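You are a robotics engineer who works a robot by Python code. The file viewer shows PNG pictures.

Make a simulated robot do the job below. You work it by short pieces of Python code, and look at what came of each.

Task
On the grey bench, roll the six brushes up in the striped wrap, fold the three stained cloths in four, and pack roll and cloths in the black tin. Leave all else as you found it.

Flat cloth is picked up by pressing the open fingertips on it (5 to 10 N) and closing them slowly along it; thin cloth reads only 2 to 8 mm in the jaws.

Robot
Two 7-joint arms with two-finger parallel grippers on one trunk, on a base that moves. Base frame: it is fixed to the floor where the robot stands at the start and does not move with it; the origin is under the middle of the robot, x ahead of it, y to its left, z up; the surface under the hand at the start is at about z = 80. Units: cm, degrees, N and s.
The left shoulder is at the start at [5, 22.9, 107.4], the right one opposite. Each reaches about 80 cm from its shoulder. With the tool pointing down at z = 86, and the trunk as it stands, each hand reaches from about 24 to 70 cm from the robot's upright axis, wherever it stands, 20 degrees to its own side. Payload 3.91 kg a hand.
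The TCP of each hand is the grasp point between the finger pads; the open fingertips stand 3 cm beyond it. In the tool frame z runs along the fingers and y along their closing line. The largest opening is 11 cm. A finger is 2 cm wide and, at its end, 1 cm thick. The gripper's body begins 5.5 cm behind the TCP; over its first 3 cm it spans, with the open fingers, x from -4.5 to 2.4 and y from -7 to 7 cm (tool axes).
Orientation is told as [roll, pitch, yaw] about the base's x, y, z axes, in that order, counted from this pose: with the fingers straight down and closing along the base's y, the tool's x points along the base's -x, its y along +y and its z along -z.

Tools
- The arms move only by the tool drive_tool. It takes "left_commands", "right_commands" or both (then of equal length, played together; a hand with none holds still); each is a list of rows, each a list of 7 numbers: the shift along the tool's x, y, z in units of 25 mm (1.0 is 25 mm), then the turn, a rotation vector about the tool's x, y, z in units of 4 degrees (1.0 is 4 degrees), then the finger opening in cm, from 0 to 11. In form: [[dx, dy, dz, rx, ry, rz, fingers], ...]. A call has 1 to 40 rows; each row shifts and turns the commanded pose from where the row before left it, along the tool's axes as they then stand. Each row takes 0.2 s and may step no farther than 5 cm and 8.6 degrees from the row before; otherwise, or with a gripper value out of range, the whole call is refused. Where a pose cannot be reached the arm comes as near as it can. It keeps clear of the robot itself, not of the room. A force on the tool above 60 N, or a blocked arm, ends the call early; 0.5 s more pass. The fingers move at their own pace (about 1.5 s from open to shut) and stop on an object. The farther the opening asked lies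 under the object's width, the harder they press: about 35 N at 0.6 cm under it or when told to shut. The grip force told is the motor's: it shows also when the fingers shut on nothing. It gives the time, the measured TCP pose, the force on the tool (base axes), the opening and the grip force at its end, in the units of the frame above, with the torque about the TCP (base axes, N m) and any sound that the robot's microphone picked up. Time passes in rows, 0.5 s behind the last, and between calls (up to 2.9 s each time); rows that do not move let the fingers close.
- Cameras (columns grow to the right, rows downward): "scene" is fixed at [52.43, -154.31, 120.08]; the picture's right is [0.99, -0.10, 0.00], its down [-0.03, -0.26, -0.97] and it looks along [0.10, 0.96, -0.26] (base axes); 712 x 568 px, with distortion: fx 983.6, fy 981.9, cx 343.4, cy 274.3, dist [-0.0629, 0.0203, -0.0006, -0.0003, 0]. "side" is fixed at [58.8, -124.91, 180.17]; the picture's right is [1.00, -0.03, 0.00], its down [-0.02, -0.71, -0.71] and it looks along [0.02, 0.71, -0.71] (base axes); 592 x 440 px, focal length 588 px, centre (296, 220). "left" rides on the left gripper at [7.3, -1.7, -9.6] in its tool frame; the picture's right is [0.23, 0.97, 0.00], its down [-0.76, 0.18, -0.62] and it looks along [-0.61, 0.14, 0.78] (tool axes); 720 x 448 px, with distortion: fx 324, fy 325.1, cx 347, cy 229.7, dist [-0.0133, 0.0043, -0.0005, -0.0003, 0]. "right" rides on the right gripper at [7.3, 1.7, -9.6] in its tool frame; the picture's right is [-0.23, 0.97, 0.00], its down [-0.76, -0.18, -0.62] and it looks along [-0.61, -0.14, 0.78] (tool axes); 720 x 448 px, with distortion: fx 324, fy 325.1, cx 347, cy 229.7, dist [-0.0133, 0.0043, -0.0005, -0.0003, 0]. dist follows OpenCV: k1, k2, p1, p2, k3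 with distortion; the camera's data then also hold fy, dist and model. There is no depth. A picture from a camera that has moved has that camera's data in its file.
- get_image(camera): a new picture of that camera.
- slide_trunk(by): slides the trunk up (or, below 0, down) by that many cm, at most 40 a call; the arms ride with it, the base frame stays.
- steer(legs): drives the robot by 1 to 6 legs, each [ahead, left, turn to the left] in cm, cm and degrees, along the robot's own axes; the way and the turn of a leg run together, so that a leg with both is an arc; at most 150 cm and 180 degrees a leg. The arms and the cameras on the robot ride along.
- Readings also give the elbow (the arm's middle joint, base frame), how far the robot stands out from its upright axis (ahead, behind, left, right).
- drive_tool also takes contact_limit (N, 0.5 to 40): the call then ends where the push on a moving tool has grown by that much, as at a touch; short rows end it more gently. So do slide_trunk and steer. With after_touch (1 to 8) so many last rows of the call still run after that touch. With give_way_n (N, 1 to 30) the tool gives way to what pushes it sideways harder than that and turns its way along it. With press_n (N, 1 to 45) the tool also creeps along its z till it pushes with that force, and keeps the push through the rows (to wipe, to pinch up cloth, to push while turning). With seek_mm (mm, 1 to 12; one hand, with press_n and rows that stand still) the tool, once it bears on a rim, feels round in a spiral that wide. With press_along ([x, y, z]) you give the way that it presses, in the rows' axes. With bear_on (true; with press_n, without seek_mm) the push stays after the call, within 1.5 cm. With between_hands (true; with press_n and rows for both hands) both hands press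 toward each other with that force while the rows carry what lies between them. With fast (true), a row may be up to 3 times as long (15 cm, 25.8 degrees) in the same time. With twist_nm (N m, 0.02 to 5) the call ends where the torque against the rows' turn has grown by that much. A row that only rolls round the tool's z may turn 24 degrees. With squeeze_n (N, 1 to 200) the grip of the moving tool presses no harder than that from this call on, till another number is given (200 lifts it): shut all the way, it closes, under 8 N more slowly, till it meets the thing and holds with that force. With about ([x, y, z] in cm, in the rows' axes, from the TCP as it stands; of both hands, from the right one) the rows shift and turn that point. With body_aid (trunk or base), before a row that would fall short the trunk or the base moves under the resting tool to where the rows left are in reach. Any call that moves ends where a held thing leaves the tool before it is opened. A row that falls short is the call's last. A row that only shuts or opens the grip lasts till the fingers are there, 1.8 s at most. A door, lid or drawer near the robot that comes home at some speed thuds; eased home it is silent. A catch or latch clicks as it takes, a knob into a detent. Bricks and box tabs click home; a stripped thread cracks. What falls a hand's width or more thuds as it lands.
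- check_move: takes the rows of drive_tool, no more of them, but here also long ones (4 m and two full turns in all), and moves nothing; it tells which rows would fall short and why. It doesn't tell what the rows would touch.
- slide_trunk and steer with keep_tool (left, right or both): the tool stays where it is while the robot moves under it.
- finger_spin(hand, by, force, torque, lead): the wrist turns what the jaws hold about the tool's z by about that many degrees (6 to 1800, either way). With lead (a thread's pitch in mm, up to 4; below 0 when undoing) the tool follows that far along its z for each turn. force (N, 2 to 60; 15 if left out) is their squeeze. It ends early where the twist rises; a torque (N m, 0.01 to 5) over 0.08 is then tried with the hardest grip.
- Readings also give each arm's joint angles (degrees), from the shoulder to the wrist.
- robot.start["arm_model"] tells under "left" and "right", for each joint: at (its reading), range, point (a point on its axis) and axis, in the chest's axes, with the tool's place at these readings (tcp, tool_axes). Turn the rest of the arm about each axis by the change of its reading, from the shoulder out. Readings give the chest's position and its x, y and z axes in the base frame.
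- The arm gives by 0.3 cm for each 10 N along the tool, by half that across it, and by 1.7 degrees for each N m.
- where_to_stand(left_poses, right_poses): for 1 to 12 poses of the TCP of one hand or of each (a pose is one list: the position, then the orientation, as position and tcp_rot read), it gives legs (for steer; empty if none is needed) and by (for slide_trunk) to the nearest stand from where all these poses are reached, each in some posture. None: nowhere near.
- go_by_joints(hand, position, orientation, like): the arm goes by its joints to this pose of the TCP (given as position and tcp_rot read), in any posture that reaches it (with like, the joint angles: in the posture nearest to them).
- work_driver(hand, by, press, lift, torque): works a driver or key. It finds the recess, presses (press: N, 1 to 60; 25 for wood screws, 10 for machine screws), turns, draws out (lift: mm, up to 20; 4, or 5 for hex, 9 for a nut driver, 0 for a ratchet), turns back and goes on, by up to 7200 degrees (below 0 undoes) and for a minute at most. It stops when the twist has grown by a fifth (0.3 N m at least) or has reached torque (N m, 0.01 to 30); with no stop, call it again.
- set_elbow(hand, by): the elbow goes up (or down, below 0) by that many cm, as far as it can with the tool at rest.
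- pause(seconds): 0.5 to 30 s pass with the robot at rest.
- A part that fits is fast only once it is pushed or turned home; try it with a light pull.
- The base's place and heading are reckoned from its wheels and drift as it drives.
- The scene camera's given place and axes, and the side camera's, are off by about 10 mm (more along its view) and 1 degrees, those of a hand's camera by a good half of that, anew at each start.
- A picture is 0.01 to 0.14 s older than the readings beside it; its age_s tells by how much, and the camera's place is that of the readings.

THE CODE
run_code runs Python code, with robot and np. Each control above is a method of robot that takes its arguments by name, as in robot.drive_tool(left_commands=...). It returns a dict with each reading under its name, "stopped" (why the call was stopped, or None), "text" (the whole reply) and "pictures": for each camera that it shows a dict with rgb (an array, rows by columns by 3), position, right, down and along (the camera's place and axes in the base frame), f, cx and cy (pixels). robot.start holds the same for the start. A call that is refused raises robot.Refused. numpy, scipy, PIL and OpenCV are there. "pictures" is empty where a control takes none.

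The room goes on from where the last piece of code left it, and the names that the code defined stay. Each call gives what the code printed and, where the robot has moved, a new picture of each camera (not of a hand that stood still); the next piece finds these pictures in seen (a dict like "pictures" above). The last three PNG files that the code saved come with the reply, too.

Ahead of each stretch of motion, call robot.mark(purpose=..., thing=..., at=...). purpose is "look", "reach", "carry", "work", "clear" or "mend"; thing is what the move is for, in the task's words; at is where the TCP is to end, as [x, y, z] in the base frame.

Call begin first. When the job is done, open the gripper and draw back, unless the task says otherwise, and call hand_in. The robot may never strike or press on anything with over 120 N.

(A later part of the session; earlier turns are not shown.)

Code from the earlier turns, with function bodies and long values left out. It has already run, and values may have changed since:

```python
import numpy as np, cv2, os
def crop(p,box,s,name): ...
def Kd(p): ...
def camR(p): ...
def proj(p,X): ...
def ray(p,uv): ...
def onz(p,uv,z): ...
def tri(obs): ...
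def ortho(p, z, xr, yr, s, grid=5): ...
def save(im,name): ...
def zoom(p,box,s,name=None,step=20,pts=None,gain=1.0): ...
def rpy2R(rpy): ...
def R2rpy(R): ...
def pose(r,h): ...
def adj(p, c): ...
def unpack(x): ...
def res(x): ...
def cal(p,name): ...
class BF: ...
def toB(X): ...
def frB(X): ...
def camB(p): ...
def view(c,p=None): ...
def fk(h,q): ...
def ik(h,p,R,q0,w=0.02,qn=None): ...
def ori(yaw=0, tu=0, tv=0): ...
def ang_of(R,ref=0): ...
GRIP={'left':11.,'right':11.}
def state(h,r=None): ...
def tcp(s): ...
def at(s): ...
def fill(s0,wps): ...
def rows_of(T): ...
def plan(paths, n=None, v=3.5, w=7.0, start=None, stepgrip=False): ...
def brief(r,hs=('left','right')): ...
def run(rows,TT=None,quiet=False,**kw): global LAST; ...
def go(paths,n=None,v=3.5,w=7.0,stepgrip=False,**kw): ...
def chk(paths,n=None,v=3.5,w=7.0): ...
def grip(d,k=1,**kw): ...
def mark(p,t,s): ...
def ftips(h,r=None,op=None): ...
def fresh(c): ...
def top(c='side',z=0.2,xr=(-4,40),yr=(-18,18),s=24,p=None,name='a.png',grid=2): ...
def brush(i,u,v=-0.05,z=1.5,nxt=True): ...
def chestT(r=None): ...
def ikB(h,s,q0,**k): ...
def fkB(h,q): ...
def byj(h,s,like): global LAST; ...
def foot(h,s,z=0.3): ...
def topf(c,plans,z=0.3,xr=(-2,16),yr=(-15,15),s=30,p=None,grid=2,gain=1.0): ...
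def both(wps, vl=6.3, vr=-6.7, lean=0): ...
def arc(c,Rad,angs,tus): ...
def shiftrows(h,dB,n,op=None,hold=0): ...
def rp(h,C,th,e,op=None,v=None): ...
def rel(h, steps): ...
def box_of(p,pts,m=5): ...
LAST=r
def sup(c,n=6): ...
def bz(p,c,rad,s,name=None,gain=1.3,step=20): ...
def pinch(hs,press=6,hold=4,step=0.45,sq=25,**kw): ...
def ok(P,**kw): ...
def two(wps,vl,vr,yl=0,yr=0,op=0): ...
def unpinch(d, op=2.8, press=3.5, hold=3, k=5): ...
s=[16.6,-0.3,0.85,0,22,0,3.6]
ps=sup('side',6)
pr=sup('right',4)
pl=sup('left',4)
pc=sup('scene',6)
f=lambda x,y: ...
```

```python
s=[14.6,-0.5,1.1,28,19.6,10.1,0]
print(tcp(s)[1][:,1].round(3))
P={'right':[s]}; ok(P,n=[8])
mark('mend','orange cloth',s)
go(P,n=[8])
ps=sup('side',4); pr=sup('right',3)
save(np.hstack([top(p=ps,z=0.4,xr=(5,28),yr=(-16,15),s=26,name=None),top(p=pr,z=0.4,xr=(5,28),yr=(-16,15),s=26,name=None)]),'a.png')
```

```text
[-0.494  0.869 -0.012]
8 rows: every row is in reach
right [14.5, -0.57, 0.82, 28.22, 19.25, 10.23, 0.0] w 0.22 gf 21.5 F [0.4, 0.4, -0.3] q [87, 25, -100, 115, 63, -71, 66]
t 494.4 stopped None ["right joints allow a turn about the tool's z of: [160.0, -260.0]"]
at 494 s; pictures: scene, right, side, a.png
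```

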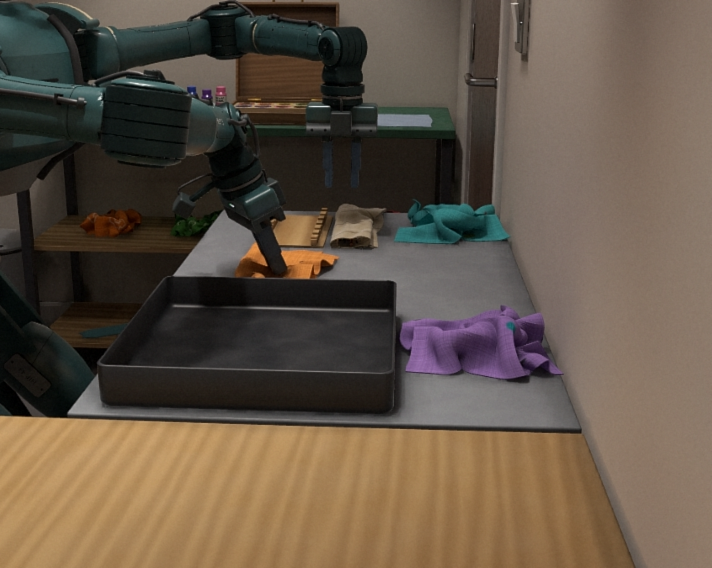

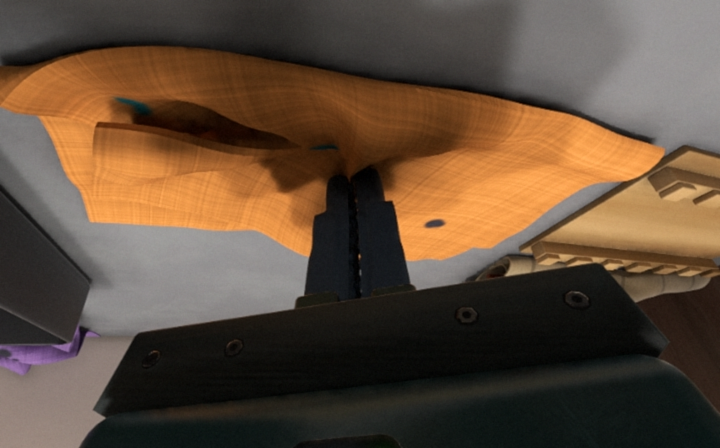

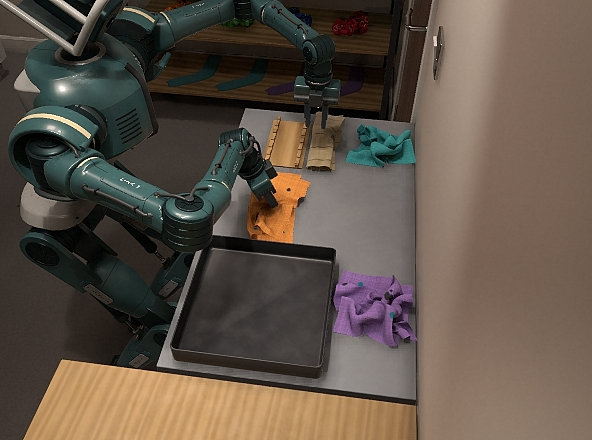

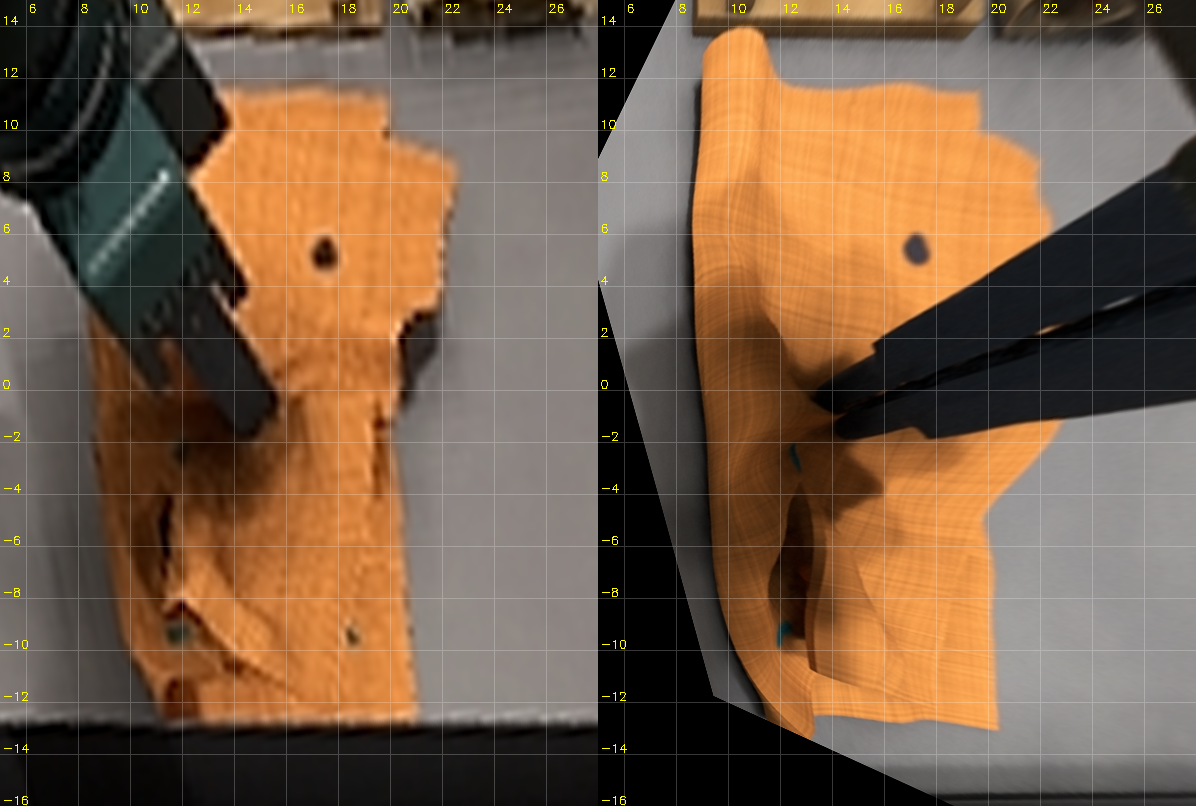

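```python
s=[14.0,-0.6,4.0,10,24,4,0]
P={'right':[s]}; ok(P,n=[7])
mark('mend','orange cloth',s)
go(P,n=[7])
ps=sup('side',4); pr=sup('right',3); pc=sup('scene',4)
save(np.hstack([top(p=ps,z=0.4,xr=(5,28),yr=(-16,15),s=26,name=None),top(p=pr,z=0.4,xr=(5,28),yr=(-16,15),s=26,name=None)]),'a.png')
save(zoom(pc,(215,215,380,295),6,None,step=0),'b.png')
```

```text
7 rows: every row is in reach
right [13.99, -0.6, 4.05, 10.07, 24.14, 3.75, 0.0] w 0.22 gf 21.8 F [0.7, 0.3, -0.5] q [90, 20, -98, 117, 62, -83, 89]
t 496.1 stopped None ["right joints allow a turn about the tool's z of: [110.0, -270.0]"]
at 496 s; pictures: scene, right, side, a.png, b.png
```

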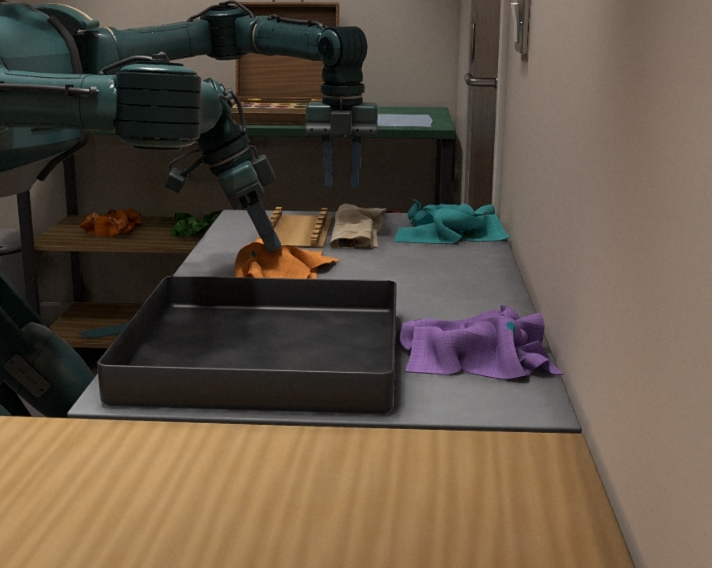

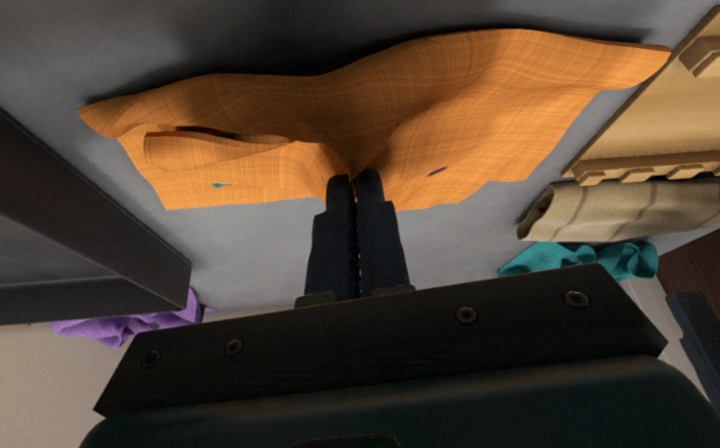

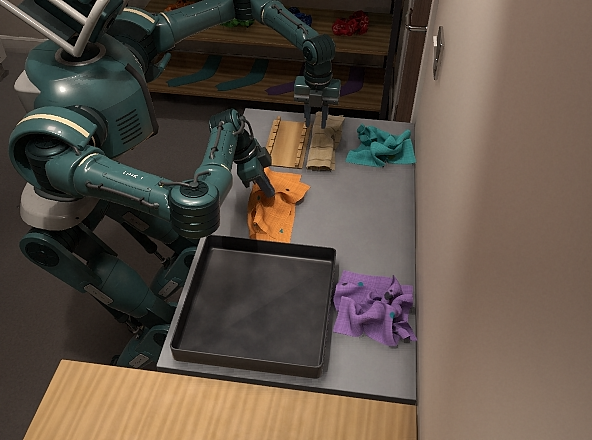

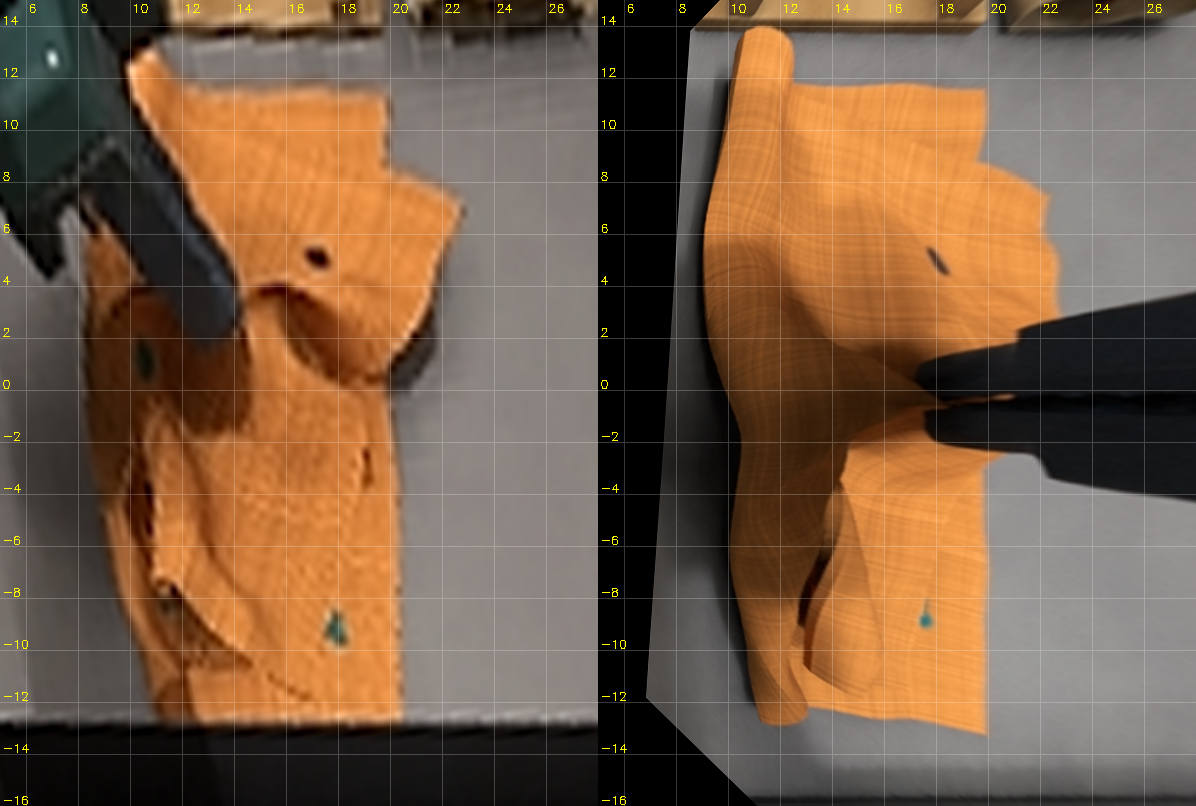

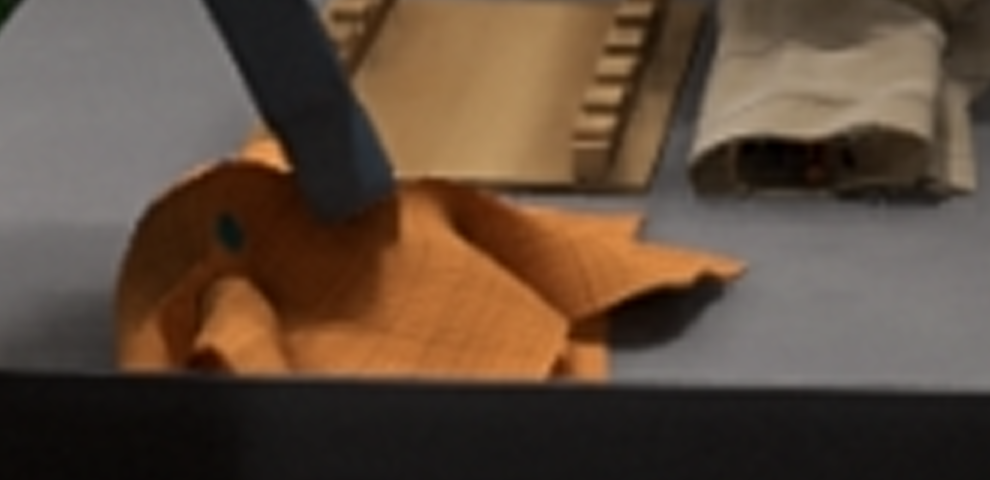

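```python
P={'right':[[12.5,-1.5,6.8,10,22,4,0],[10.5,-2.5,6.5,15,20,4,0],[10.3,-2.6,7.0,20,18,3,3.0],[13,-7,9,50,8,0,3.0],[17.3,-11.6,4.0,90,0,0,3.0]],
   'left':[[21.5,20,8.2,-90,0,0,3],[20.5,17,7.6,-90,0,0,3],[19,13.5,6.5,-90,0,0,3],[18,11.5,5,-90,0,0,3],[17.3,10.4,4,-90,0,0,3]]}
n=[3,2,4,5,6]
ok(P,n=n)
mark('mend','orange cloth',P['right'][-1])
go(P,n=n,squeeze_n=25)
ps=sup('side',4); pr=sup('right',2); pl=sup('left',2)
S=[state('left'),state('right')]
save(np.hstack([topf('side',S,0.3,(5,26),(-16,15),22,p=ps),topf('left',S,0.3,(5,26),(-16,15),22,p=pl),topf('right',S,0.3,(5,26),(-16,15),22,p=pr)]),'a.png')
```

```text
20 rows: every row is in reach
right [17.37, -11.58, 3.92, 89.85, 0.1, 0.3, 3.0] w 2.97 gf 0.0 F [0.4, 0.1, -0.1] q [90, 34, -94, 100, 90, -86, -23]
left [17.35, 10.37, 3.96, -89.85, 0.0, -0.2, 3.0] w 3.0 gf 0.0 F [-0.5, -0.1, 0.1] q [95, 31, -99, 99, 93, -82, -22]
t 500.6 stopped None ["left joints allow a turn about the tool's z of: [150.0, -190.0]", "right joints allow a turn about the tool's z of: [190.0, -140.0]"]
at 501 s; pictures: scene, right, left, side, a.png
```

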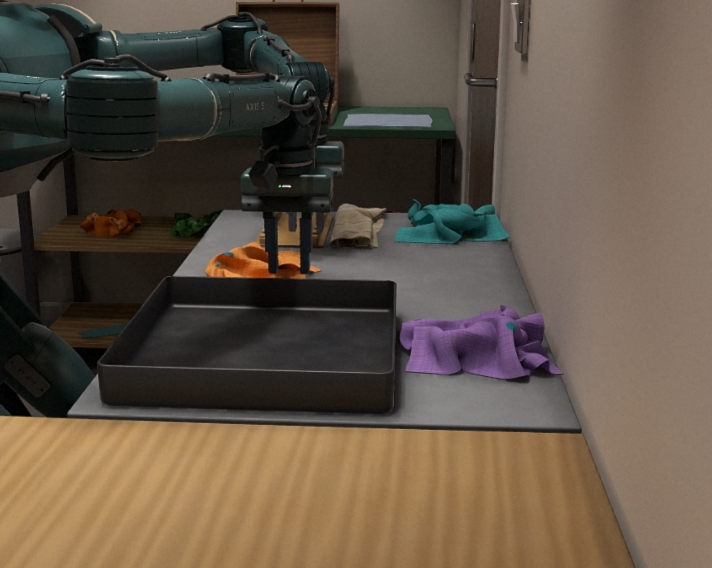

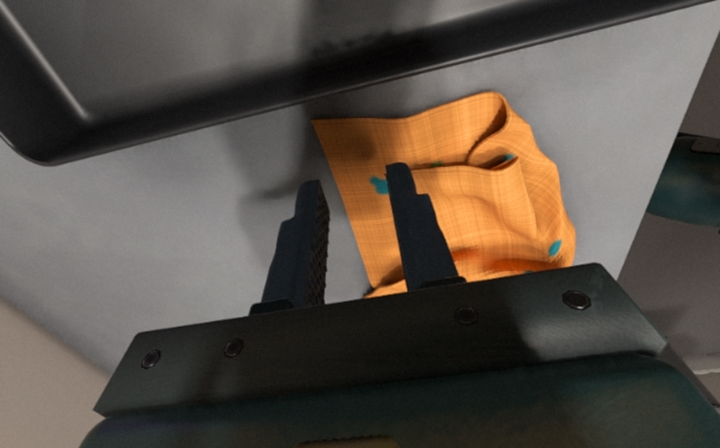

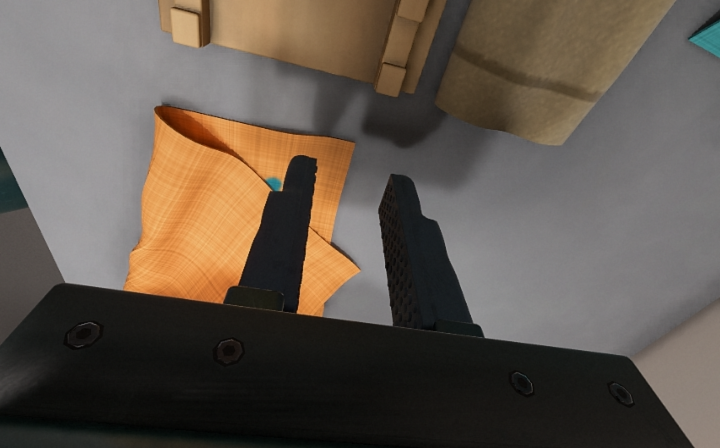

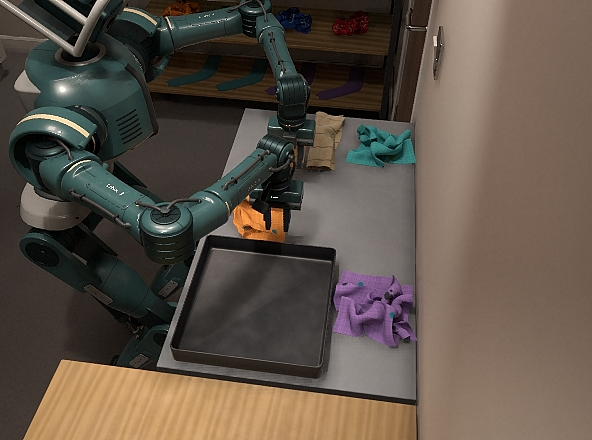

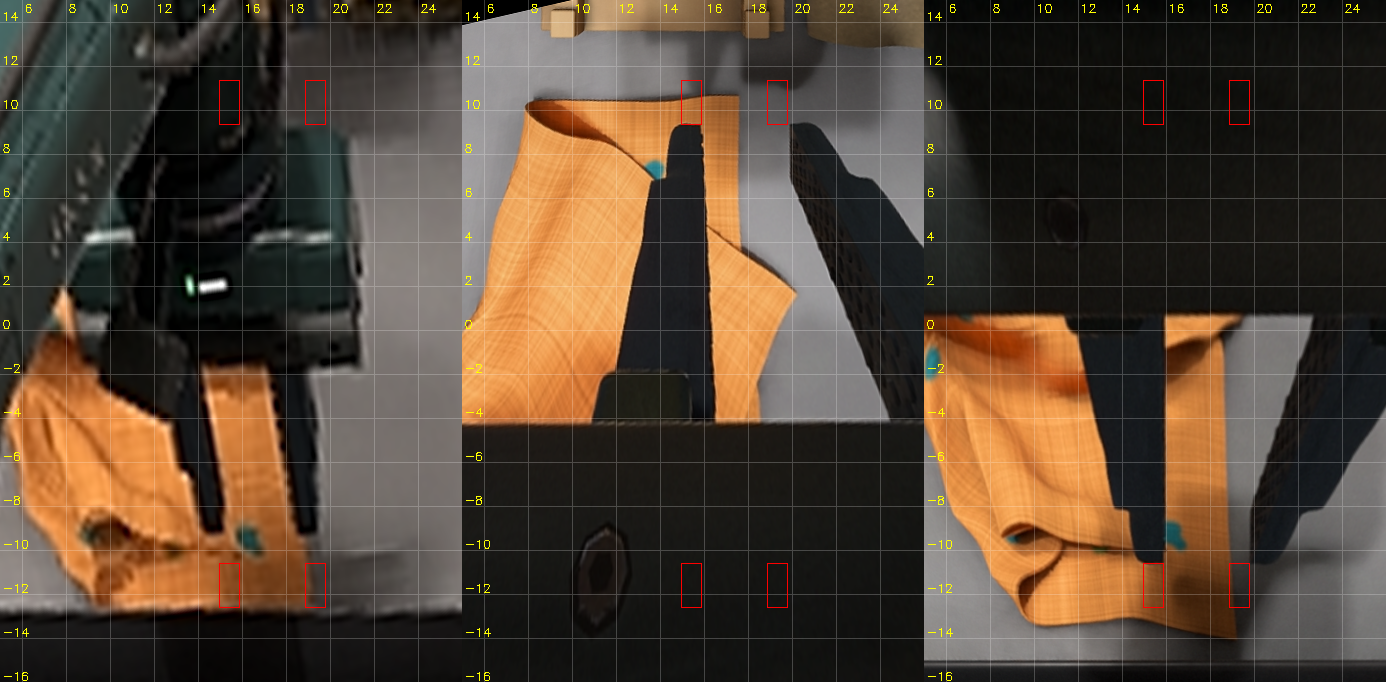

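```python
P={'left':[[15.0,9.45,2.2,-90,0,0,2.8],[15.0,9.45,0.6,-90,0,0,2.8]],'right':[[16.4,-12.3,2.1,90,0,0,2.8],[16.4,-12.3,0.45,90,0,0,2.8]]}
mark('reach','orange cloth',P['right'][-1])
go(P,n=[4,3])
r=pinch(['left','right'],press=5)
pr=fresh('right'); pl=fresh('left')
save(np.hstack([zoom(pl,(150,40,550,300),1.7,None,step=0),zoom(pr,(150,40,550,300),1.7,None,step=0)]),'a.png')
```

```text
left [14.99, 9.4, 0.52, -90.25, 0.0, 0.3, 2.8] w 2.7 gf 0.1 F [-0.7, -0.4, -0.1] q [92, 30, -102, 103, 89, -79, -17]
right [16.36, -12.24, 0.46, 90.15, -0.2, -0.0, 2.8] w 2.97 gf 0.1 F [0.4, 0.2, -0.2] q [88, 35, -97, 102, 86, -83, -22]
t 502.5 stopped None ["left joints allow a turn about the tool's z of: [150.0, -190.0]", "right joints allow a turn about the tool's z of: [190.0, -150.0]"]
left [14.99, 9.43, 0.42, -89.85, 0.4, 0.3, 0.0] w 0.0 gf 28.0 F [-1.1, 0.3, 5.0] q [92, 30, -102, 104, 88, -79, -16]
right [16.34, -12.26, 0.25, 90.15, 0.1, -0.4, 0.0] w 0.0 gf 1.3 F [0.2, -0.7, 6.3] q [87, 35, -97, 102, 86, -83, -22]
t 511.0 stopped None ["left joints allow a turn about the tool's z of: [150.0, -190.0]", "right joints allow a turn about the tool's z of: [190.0, -150.0]"]
at 511 s; pictures: scene, right, left, side, a.png
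```

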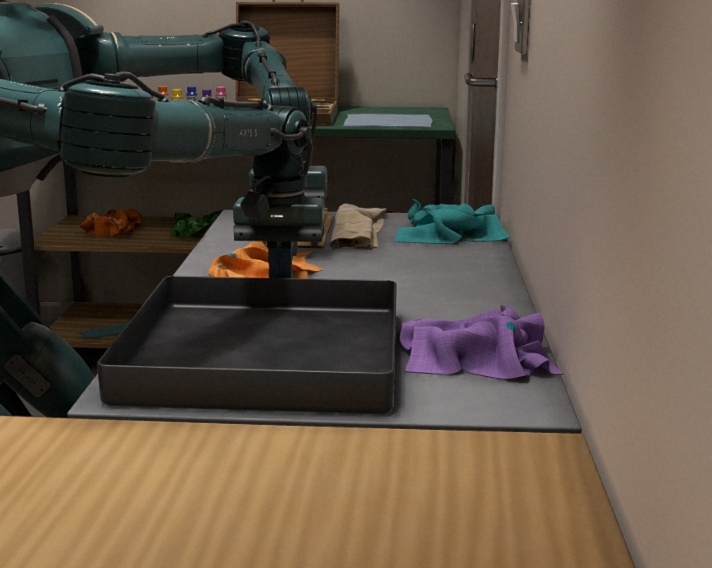

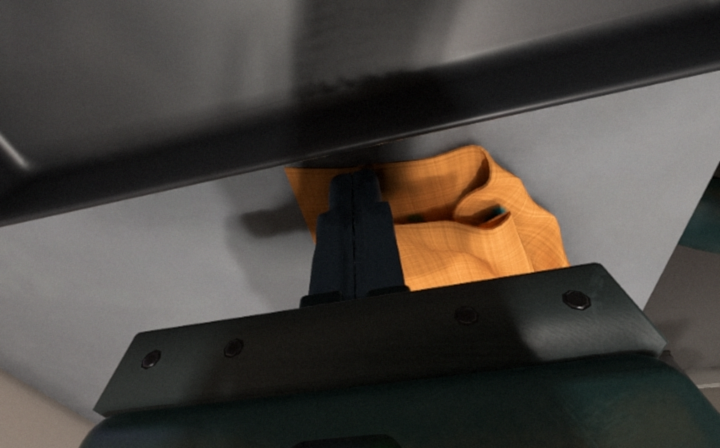

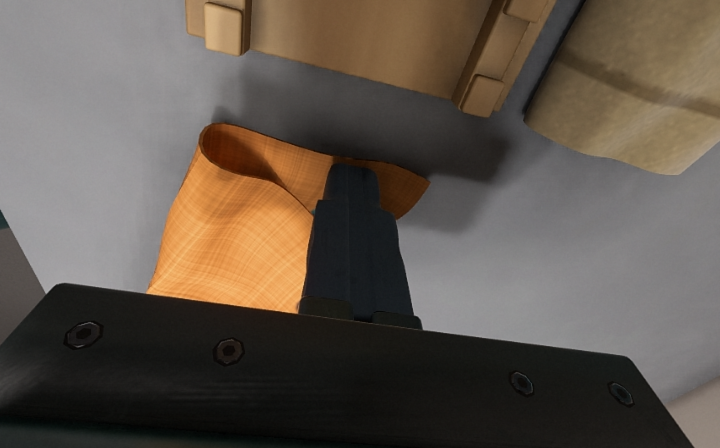

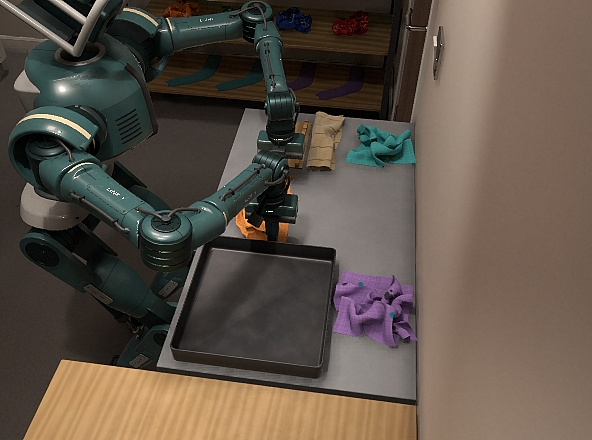

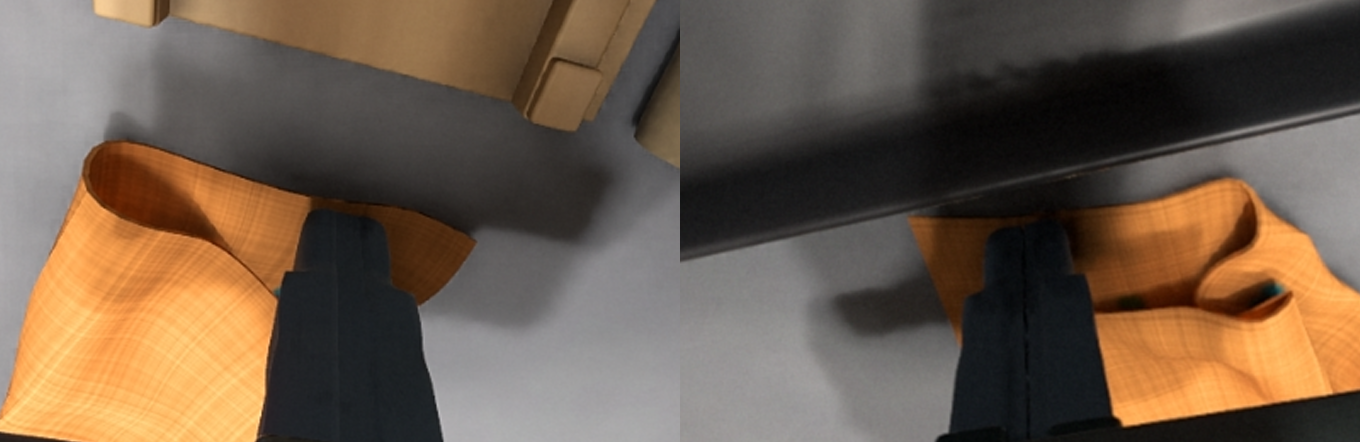

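```python
print(LAST['text'])
S=[state('left'),state('right')]
pr=sup('right',3); pl=sup('left',3)
save(np.hstack([topf('left',S,0.2,(7,23),(2,14),42,p=pl,gain=1.4),topf('right',S,0.2,(8,24),(-17,-5),42,p=pr,gain=1.4)]),'a.png')
```

```text
time_s: 511.0
left_position: [58.5, -10.41, 83.17]
left_tcp_rot: [0.4, 0.3, -99.2]
left_ft_force: [-1.0, 0.5, 5.0]
left_mean force: [-1.17, 0.33, 4.89]
left_wrist_torque: [0.05, -0.05, -0.02]
left_grip_width: 0.0
left_grip_force: 28.0
left_joint angles: [91.9, 30.2, -102.3, 103.6, 88.4, -78.8, -16.5]
left_elbow: [52.6, 18.4, 108.1]
right_position: [56.33, -32.0, 83.0]
right_tcp_rot: [-0.1, 0.4, 80.8]
right_ft_force: [0.1, -0.7, 6.3]
right_mean force: [0.04, -0.07, 4.84]
right_wrist_torque: [0.0, 0.07, -0.01]
right_grip_width: 0.0
right_grip_force: 1.3
right_joint angles: [87.1, 34.9, -96.6, 102.4, 85.6, -82.7, -22.1]
right_elbow: [39.19, -56.21, 106.1]
left joints allow a turn about the tool's z of: [150.0, -190.0]
right joints allow a turn about the tool's z of: [190.0, -150.0]
trunk travel left (down, up): [-29.6, 20.7]
robot x, y, heading: [14.53, -12.62, -9.5]
stands out: [50.0, 30.0, 43.0, 45.0]
chest position: [14.31, -12.65, 107.64]
chest axes: [[0.9869, -0.1612, 0.0008], [0.1612, 0.9869, 0.0], [-0.0008, 0.0002, 1.0]]
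at 511 s; pictures: a.png
```

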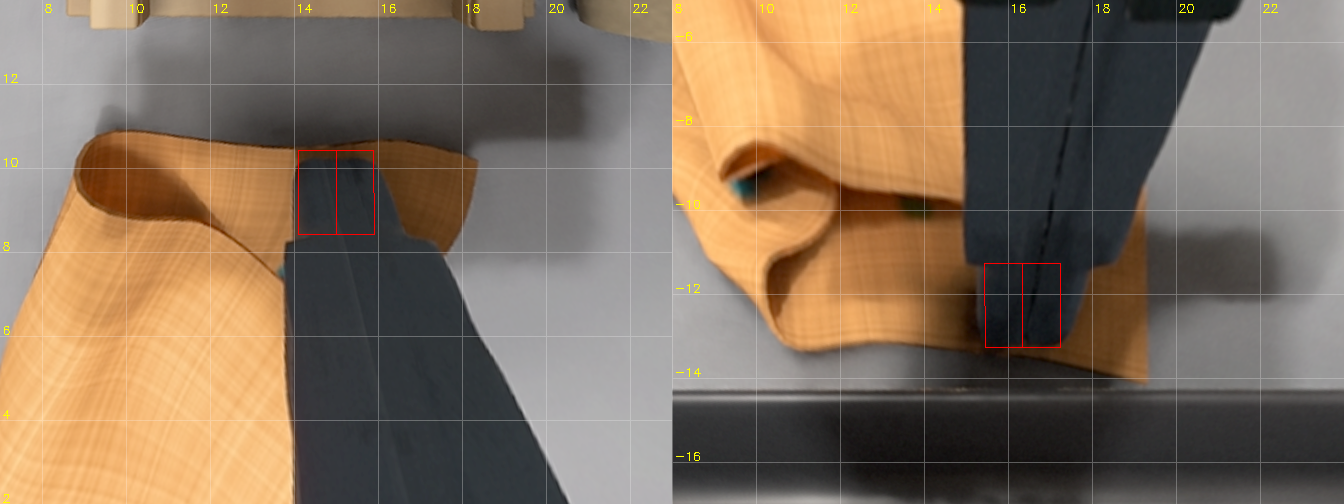

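```python
def pinch2(hs,press=7,hold=4,step=0.6,sq=25,shift=None,**kw):
    o=max(GRIP[h] for h in hs); k=max(1,int(round((o-1.4)/step)))
    rows={}
    for h in hs:
        ops=list(np.linspace(GRIP[h],1.4,k+1))+[0]
        d=np.array((shift or {}).get(h,(0,0,0)),float)
        rows[h]=rel(h,[((0,0,0),GRIP[h])]*hold+[(d*(a-b)/2,b) for a,b in zip(ops[:-1],ops[1:])]+[((0,0,0),0)])
    return run(rows,press_n=press,squeeze_n=sq,**kw)
P={'left':[[14.9,9.55,0.95,-90,0,0,1.5],[14.65,9.6,0.95,-90,0,0,4.4],[14.65,9.6,0.5,-90,0,0,4.4]],'right':[[16.2,-12.3,0.8,90,0,0,1.5],[15.75,-12.3,0.8,90,0,0,4.4],[15.75,-12.3,0.35,90,0,0,4.4]]}
mark('mend','orange cloth',P['right'][-1])
go(P,n=[2,4,2])
pr=fresh('right'); pl=fresh('left'); S=[state('left'),state('right')]
save(np.hstack([topf('left',S,0.2,(7,23),(2,14),42,p=pl,gain=1.4),topf('right',S,0.2,(8,24),(-17,-5),42,p=pr,gain=1.4)]),'a.png')
```

```text
left [14.71, 9.65, 0.51, -90.25, -0.1, -0.2, 4.4] w 4.43 gf 0.1 F [-0.4, -0.1, 3.6] q [92, 31, -102, 104, 89, -79, -17]
right [15.79, -12.32, 0.28, 90.05, -0.4, 0.1, 4.4] w 4.4 gf 0.1 F [0.3, -0.2, 2.6] q [87, 36, -96, 104, 86, -83, -22]
t 512.8 stopped None ["left joints allow a turn about the tool's z of: [150.0, -190.0]", "right joints allow a turn about the tool's z of: [190.0, -150.0]"]
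at 513 s; pictures: scene, right, left, side, a.png
```

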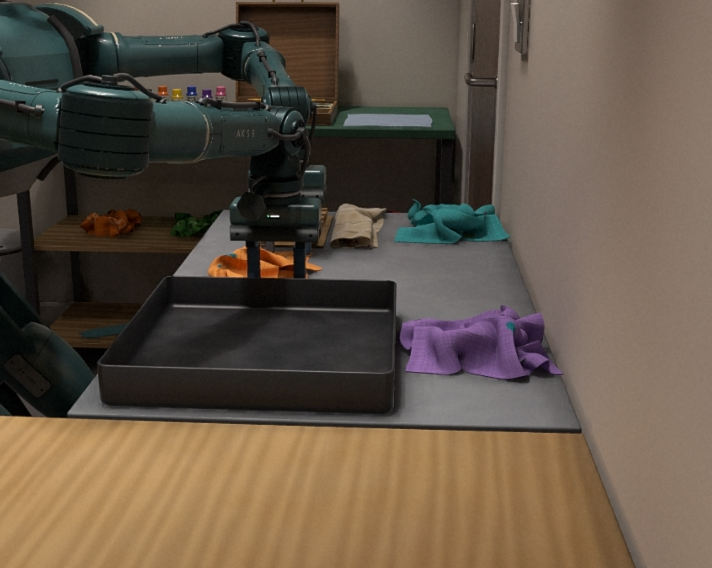

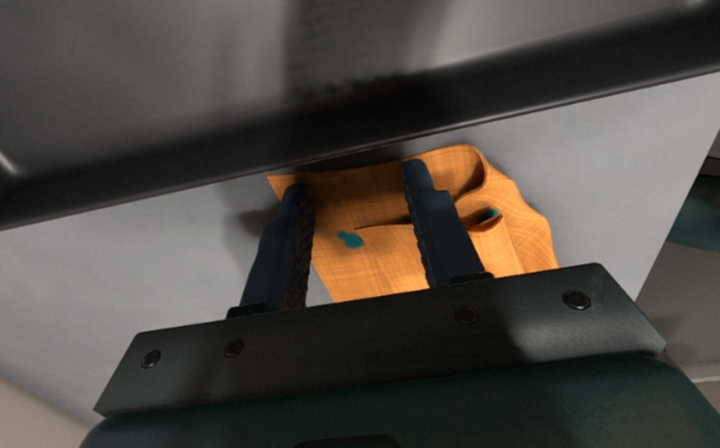

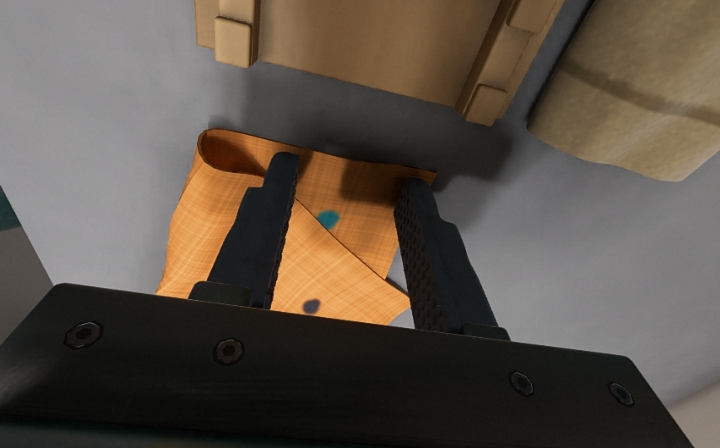

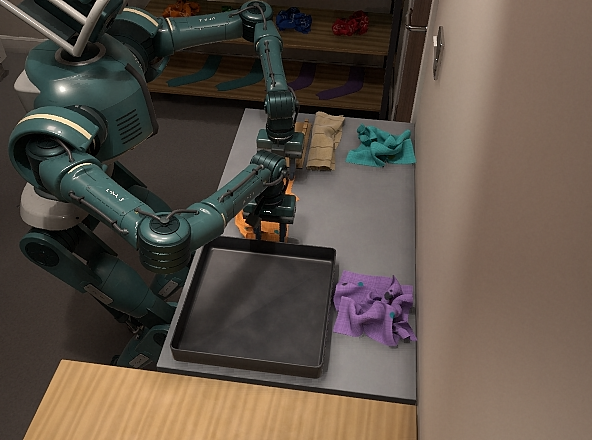

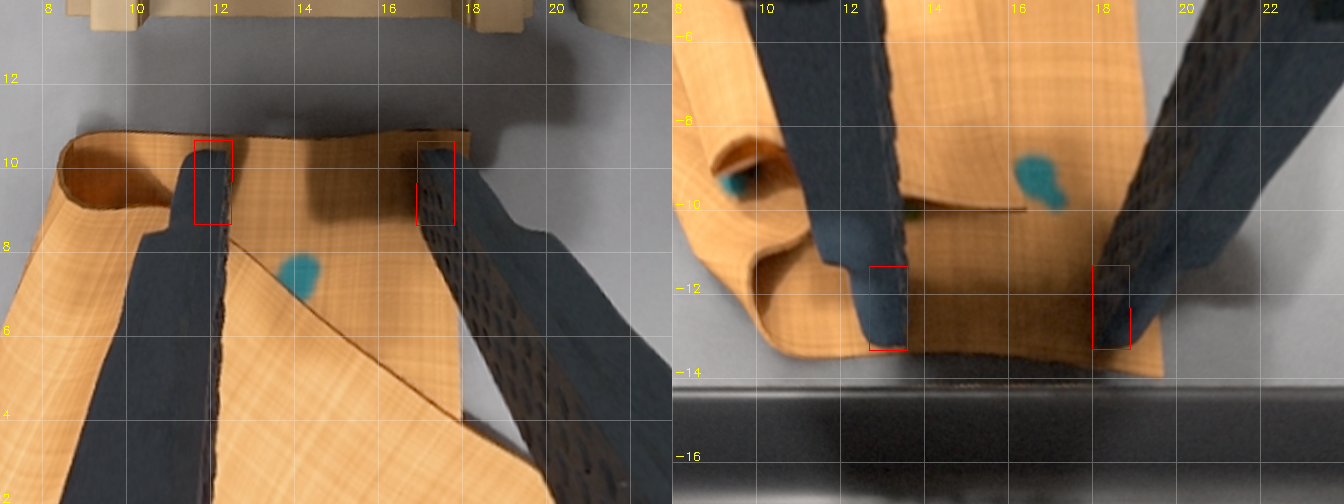

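```python
r=pinch2(['left','right'],press=7,hold=3)
pr=fresh('right'); pl=fresh('left')
save(np.hstack([zoom(pl,(150,40,550,300),1.7,None,step=0),zoom(pr,(150,40,550,300),1.7,None,step=0)]),'a.png')
```

```text
left [14.7, 9.56, 0.48, -90.35, -0.2, -0.4, 0.0] w 0.27 gf 21.3 F [-0.6, 0.0, 6.2] q [91, 31, -102, 104, 89, -79, -18]
right [15.75, -12.27, 0.27, 89.75, -0.1, 0.4, 0.0] w 0.24 gf 21.7 F [-0.1, 0.9, 7.2] q [87, 36, -96, 104, 86, -82, -21]
t 517.0 stopped None ["left joints allow a turn about the tool's z of: [150.0, -190.0]", "right joints allow a turn about the tool's z of: [190.0, -150.0]"]
at 517 s; pictures: scene, right, left, side, a.png
```

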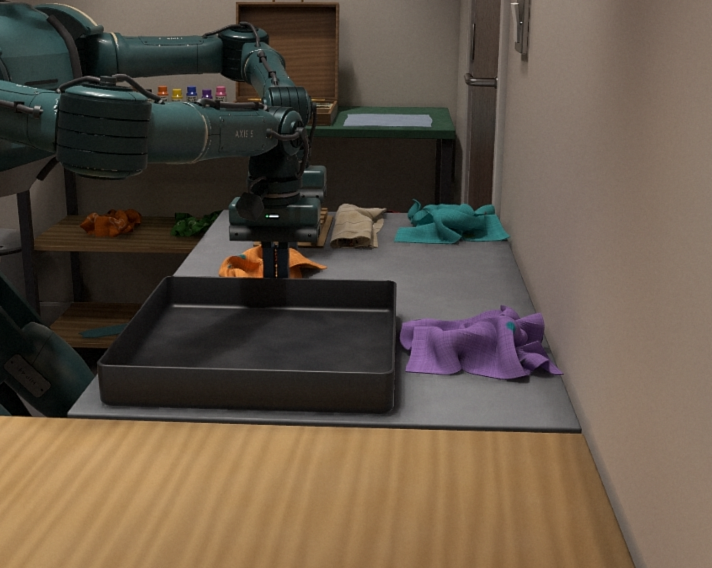

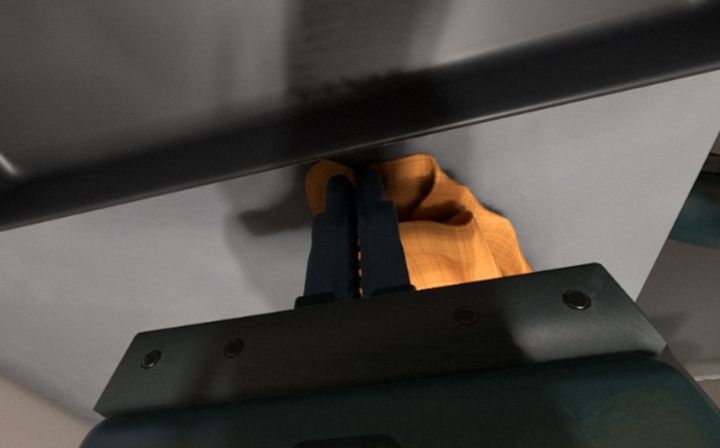

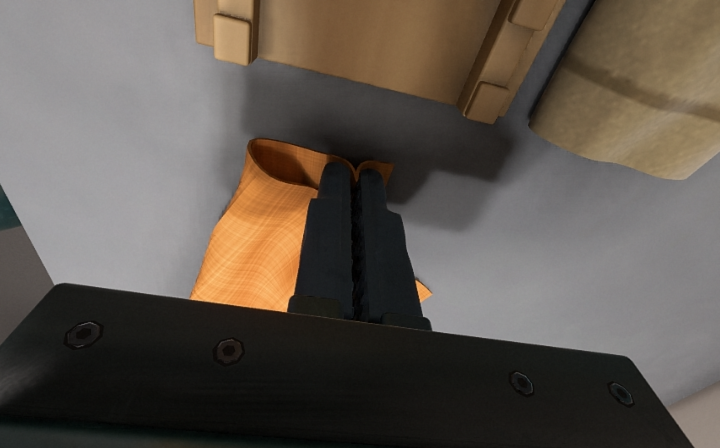

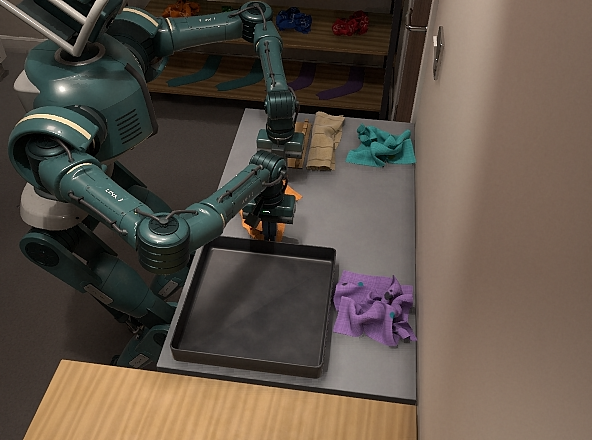

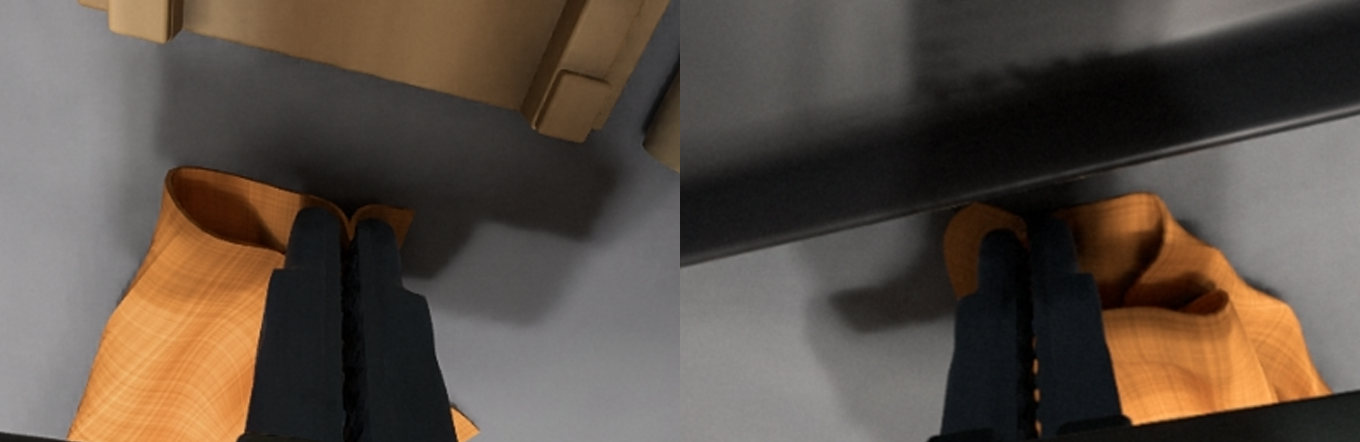

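```python
P={'left':[[15.5,9.7,4,-90,0,0,0],[21,10.2,14,-90,0,0,0],[28.5,10.3,22,-90,0,0,0]],'right':[[16.3,-12.15,4,90,0,0,0],[21.2,-11.75,14,90,0,0,0],[28.5,-11.7,21.85,90,0,0,0]]}
n=[4,5,7]; ok(P,n=n)
mark('work','orange cloth',P['right'][-1])
go(P,n=n)
save(np.hstack([bz(fresh('side'),np.array([28,0,11.]),18,700),bz(fresh('scene'),np.array([28,0,11.]),18,700)][:1]),'a.png')
save(bz(fresh('scene'),np.array([28,0,11.]),18,700),'b.png')
```

```text
16 rows: every row is in reach
left [28.39, 10.34, 21.67, -90.05, 0.2, -0.0, 0.0] w 0.27 gf 21.5 F [-0.8, -1.1, -0.3] q [107, 15, -90, 58, 102, -102, -46]
right [28.54, -11.62, 21.44, 90.35, -0.1, -0.3, 0.0] w 0.24 gf 21.8 F [0.5, 0.9, -0.2] q [105, 17, -86, 58, 98, -105, -47]
t 520.6 stopped None ["left joints allow a turn about the tool's z of: [120.0, -220.0]", "right joints allow a turn about the tool's z of: [220.0, -120.0]"]
at 521 s; pictures: scene, right, left, side, a.png, b.png
```

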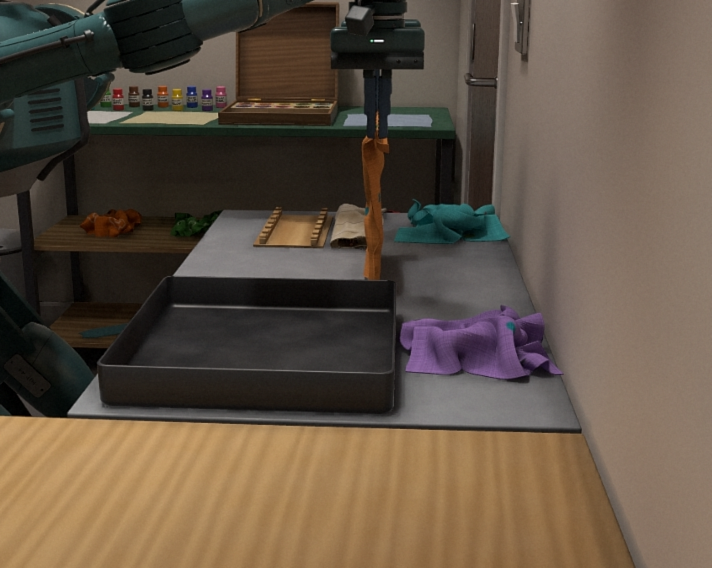

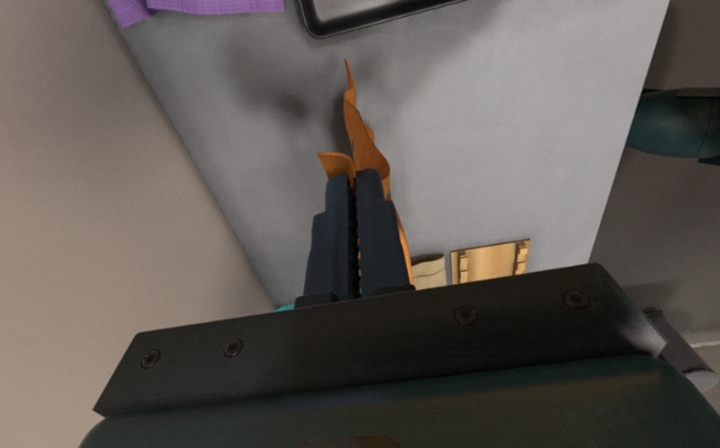

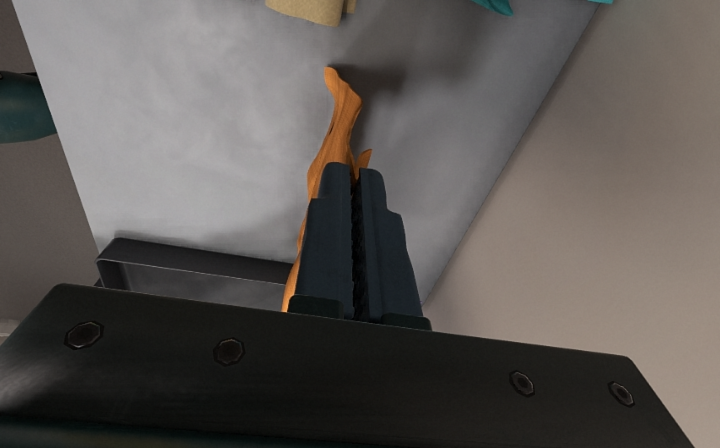

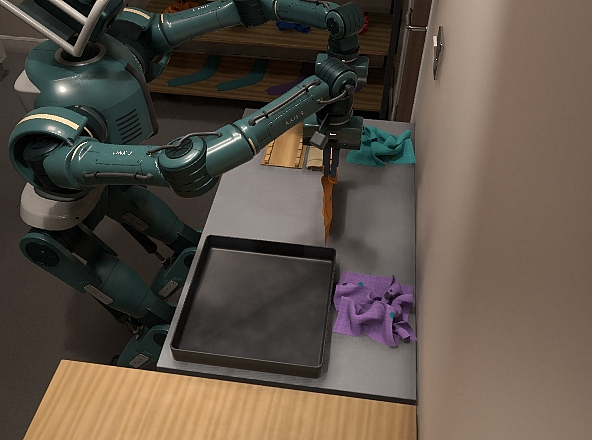

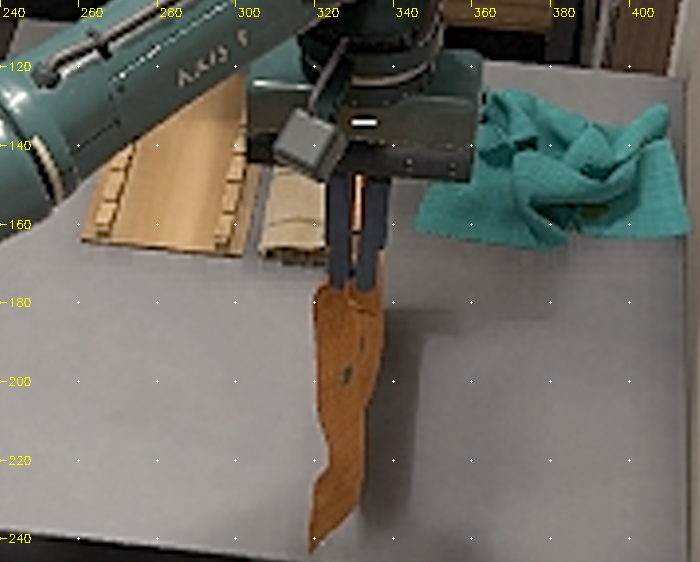

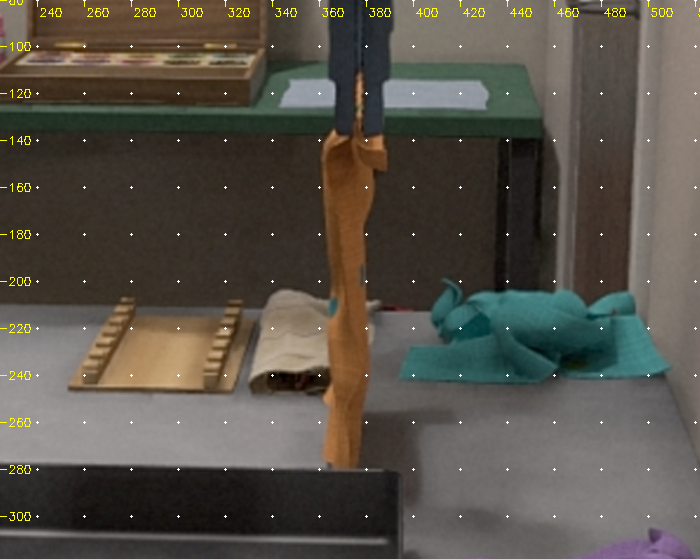

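```python
X,e=tri([(view('side'),(319,243.5)),(view('right'),(345,58))]); print(X.round(1),e)
zb=X[2]; Lh=21.45-zb; print('hang',Lh)
assert 18<Lh<21.2
W=[(28.3,Lh+0.3,0),(26.0,Lh-0.7,0),(22.5,Lh-3.0,0),(18.5,Lh-6.8,-3),(15.3,Lh-10.5,-8)]
P=both([w+(0,) for w in W],vl=10.3,vr=-11.6)
for w in P['right']: w[2]-=0.15
n=[2,3,4,4,5]; ok(P,n=n)
mark('work','orange cloth',P['right'][-1])
go(P,n=n)
ps=sup('side',3); pr=fresh('right'); pl=fresh('left')
save(np.hstack([top(p=q,z=0.2,xr=(8,32),yr=(-16,15),s=19,name=None) for q in (ps,pl,pr)]),'a.png')
```

```text
[ 28.  -13.9   2.7] [array([ 2.9, -0.2]), array([ 6.9, -3.2])]
hang 18.766477622154945
18 rows: every row is in reach
left [15.25, 10.29, 8.27, -89.84, -8.3, 0.08, 0.0] w 0.27 gf 21.5 F [-0.4, -0.4, 0.1] q [97, 30, -95, 96, 103, -91, -24]
right [15.29, -11.56, 8.12, 89.77, -8.2, 0.13, 0.0] w 0.24 gf 21.6 F [0.1, 0.7, 0.0] q [92, 33, -90, 98, 100, -95, -24]
t 528.1 stopped None ["left joints allow a turn about the tool's z of: [150.0, -200.0]", "right joints allow a turn about the tool's z of: [200.0, -140.0]"]
at 528 s; pictures: scene, right, left, side, a.png
```

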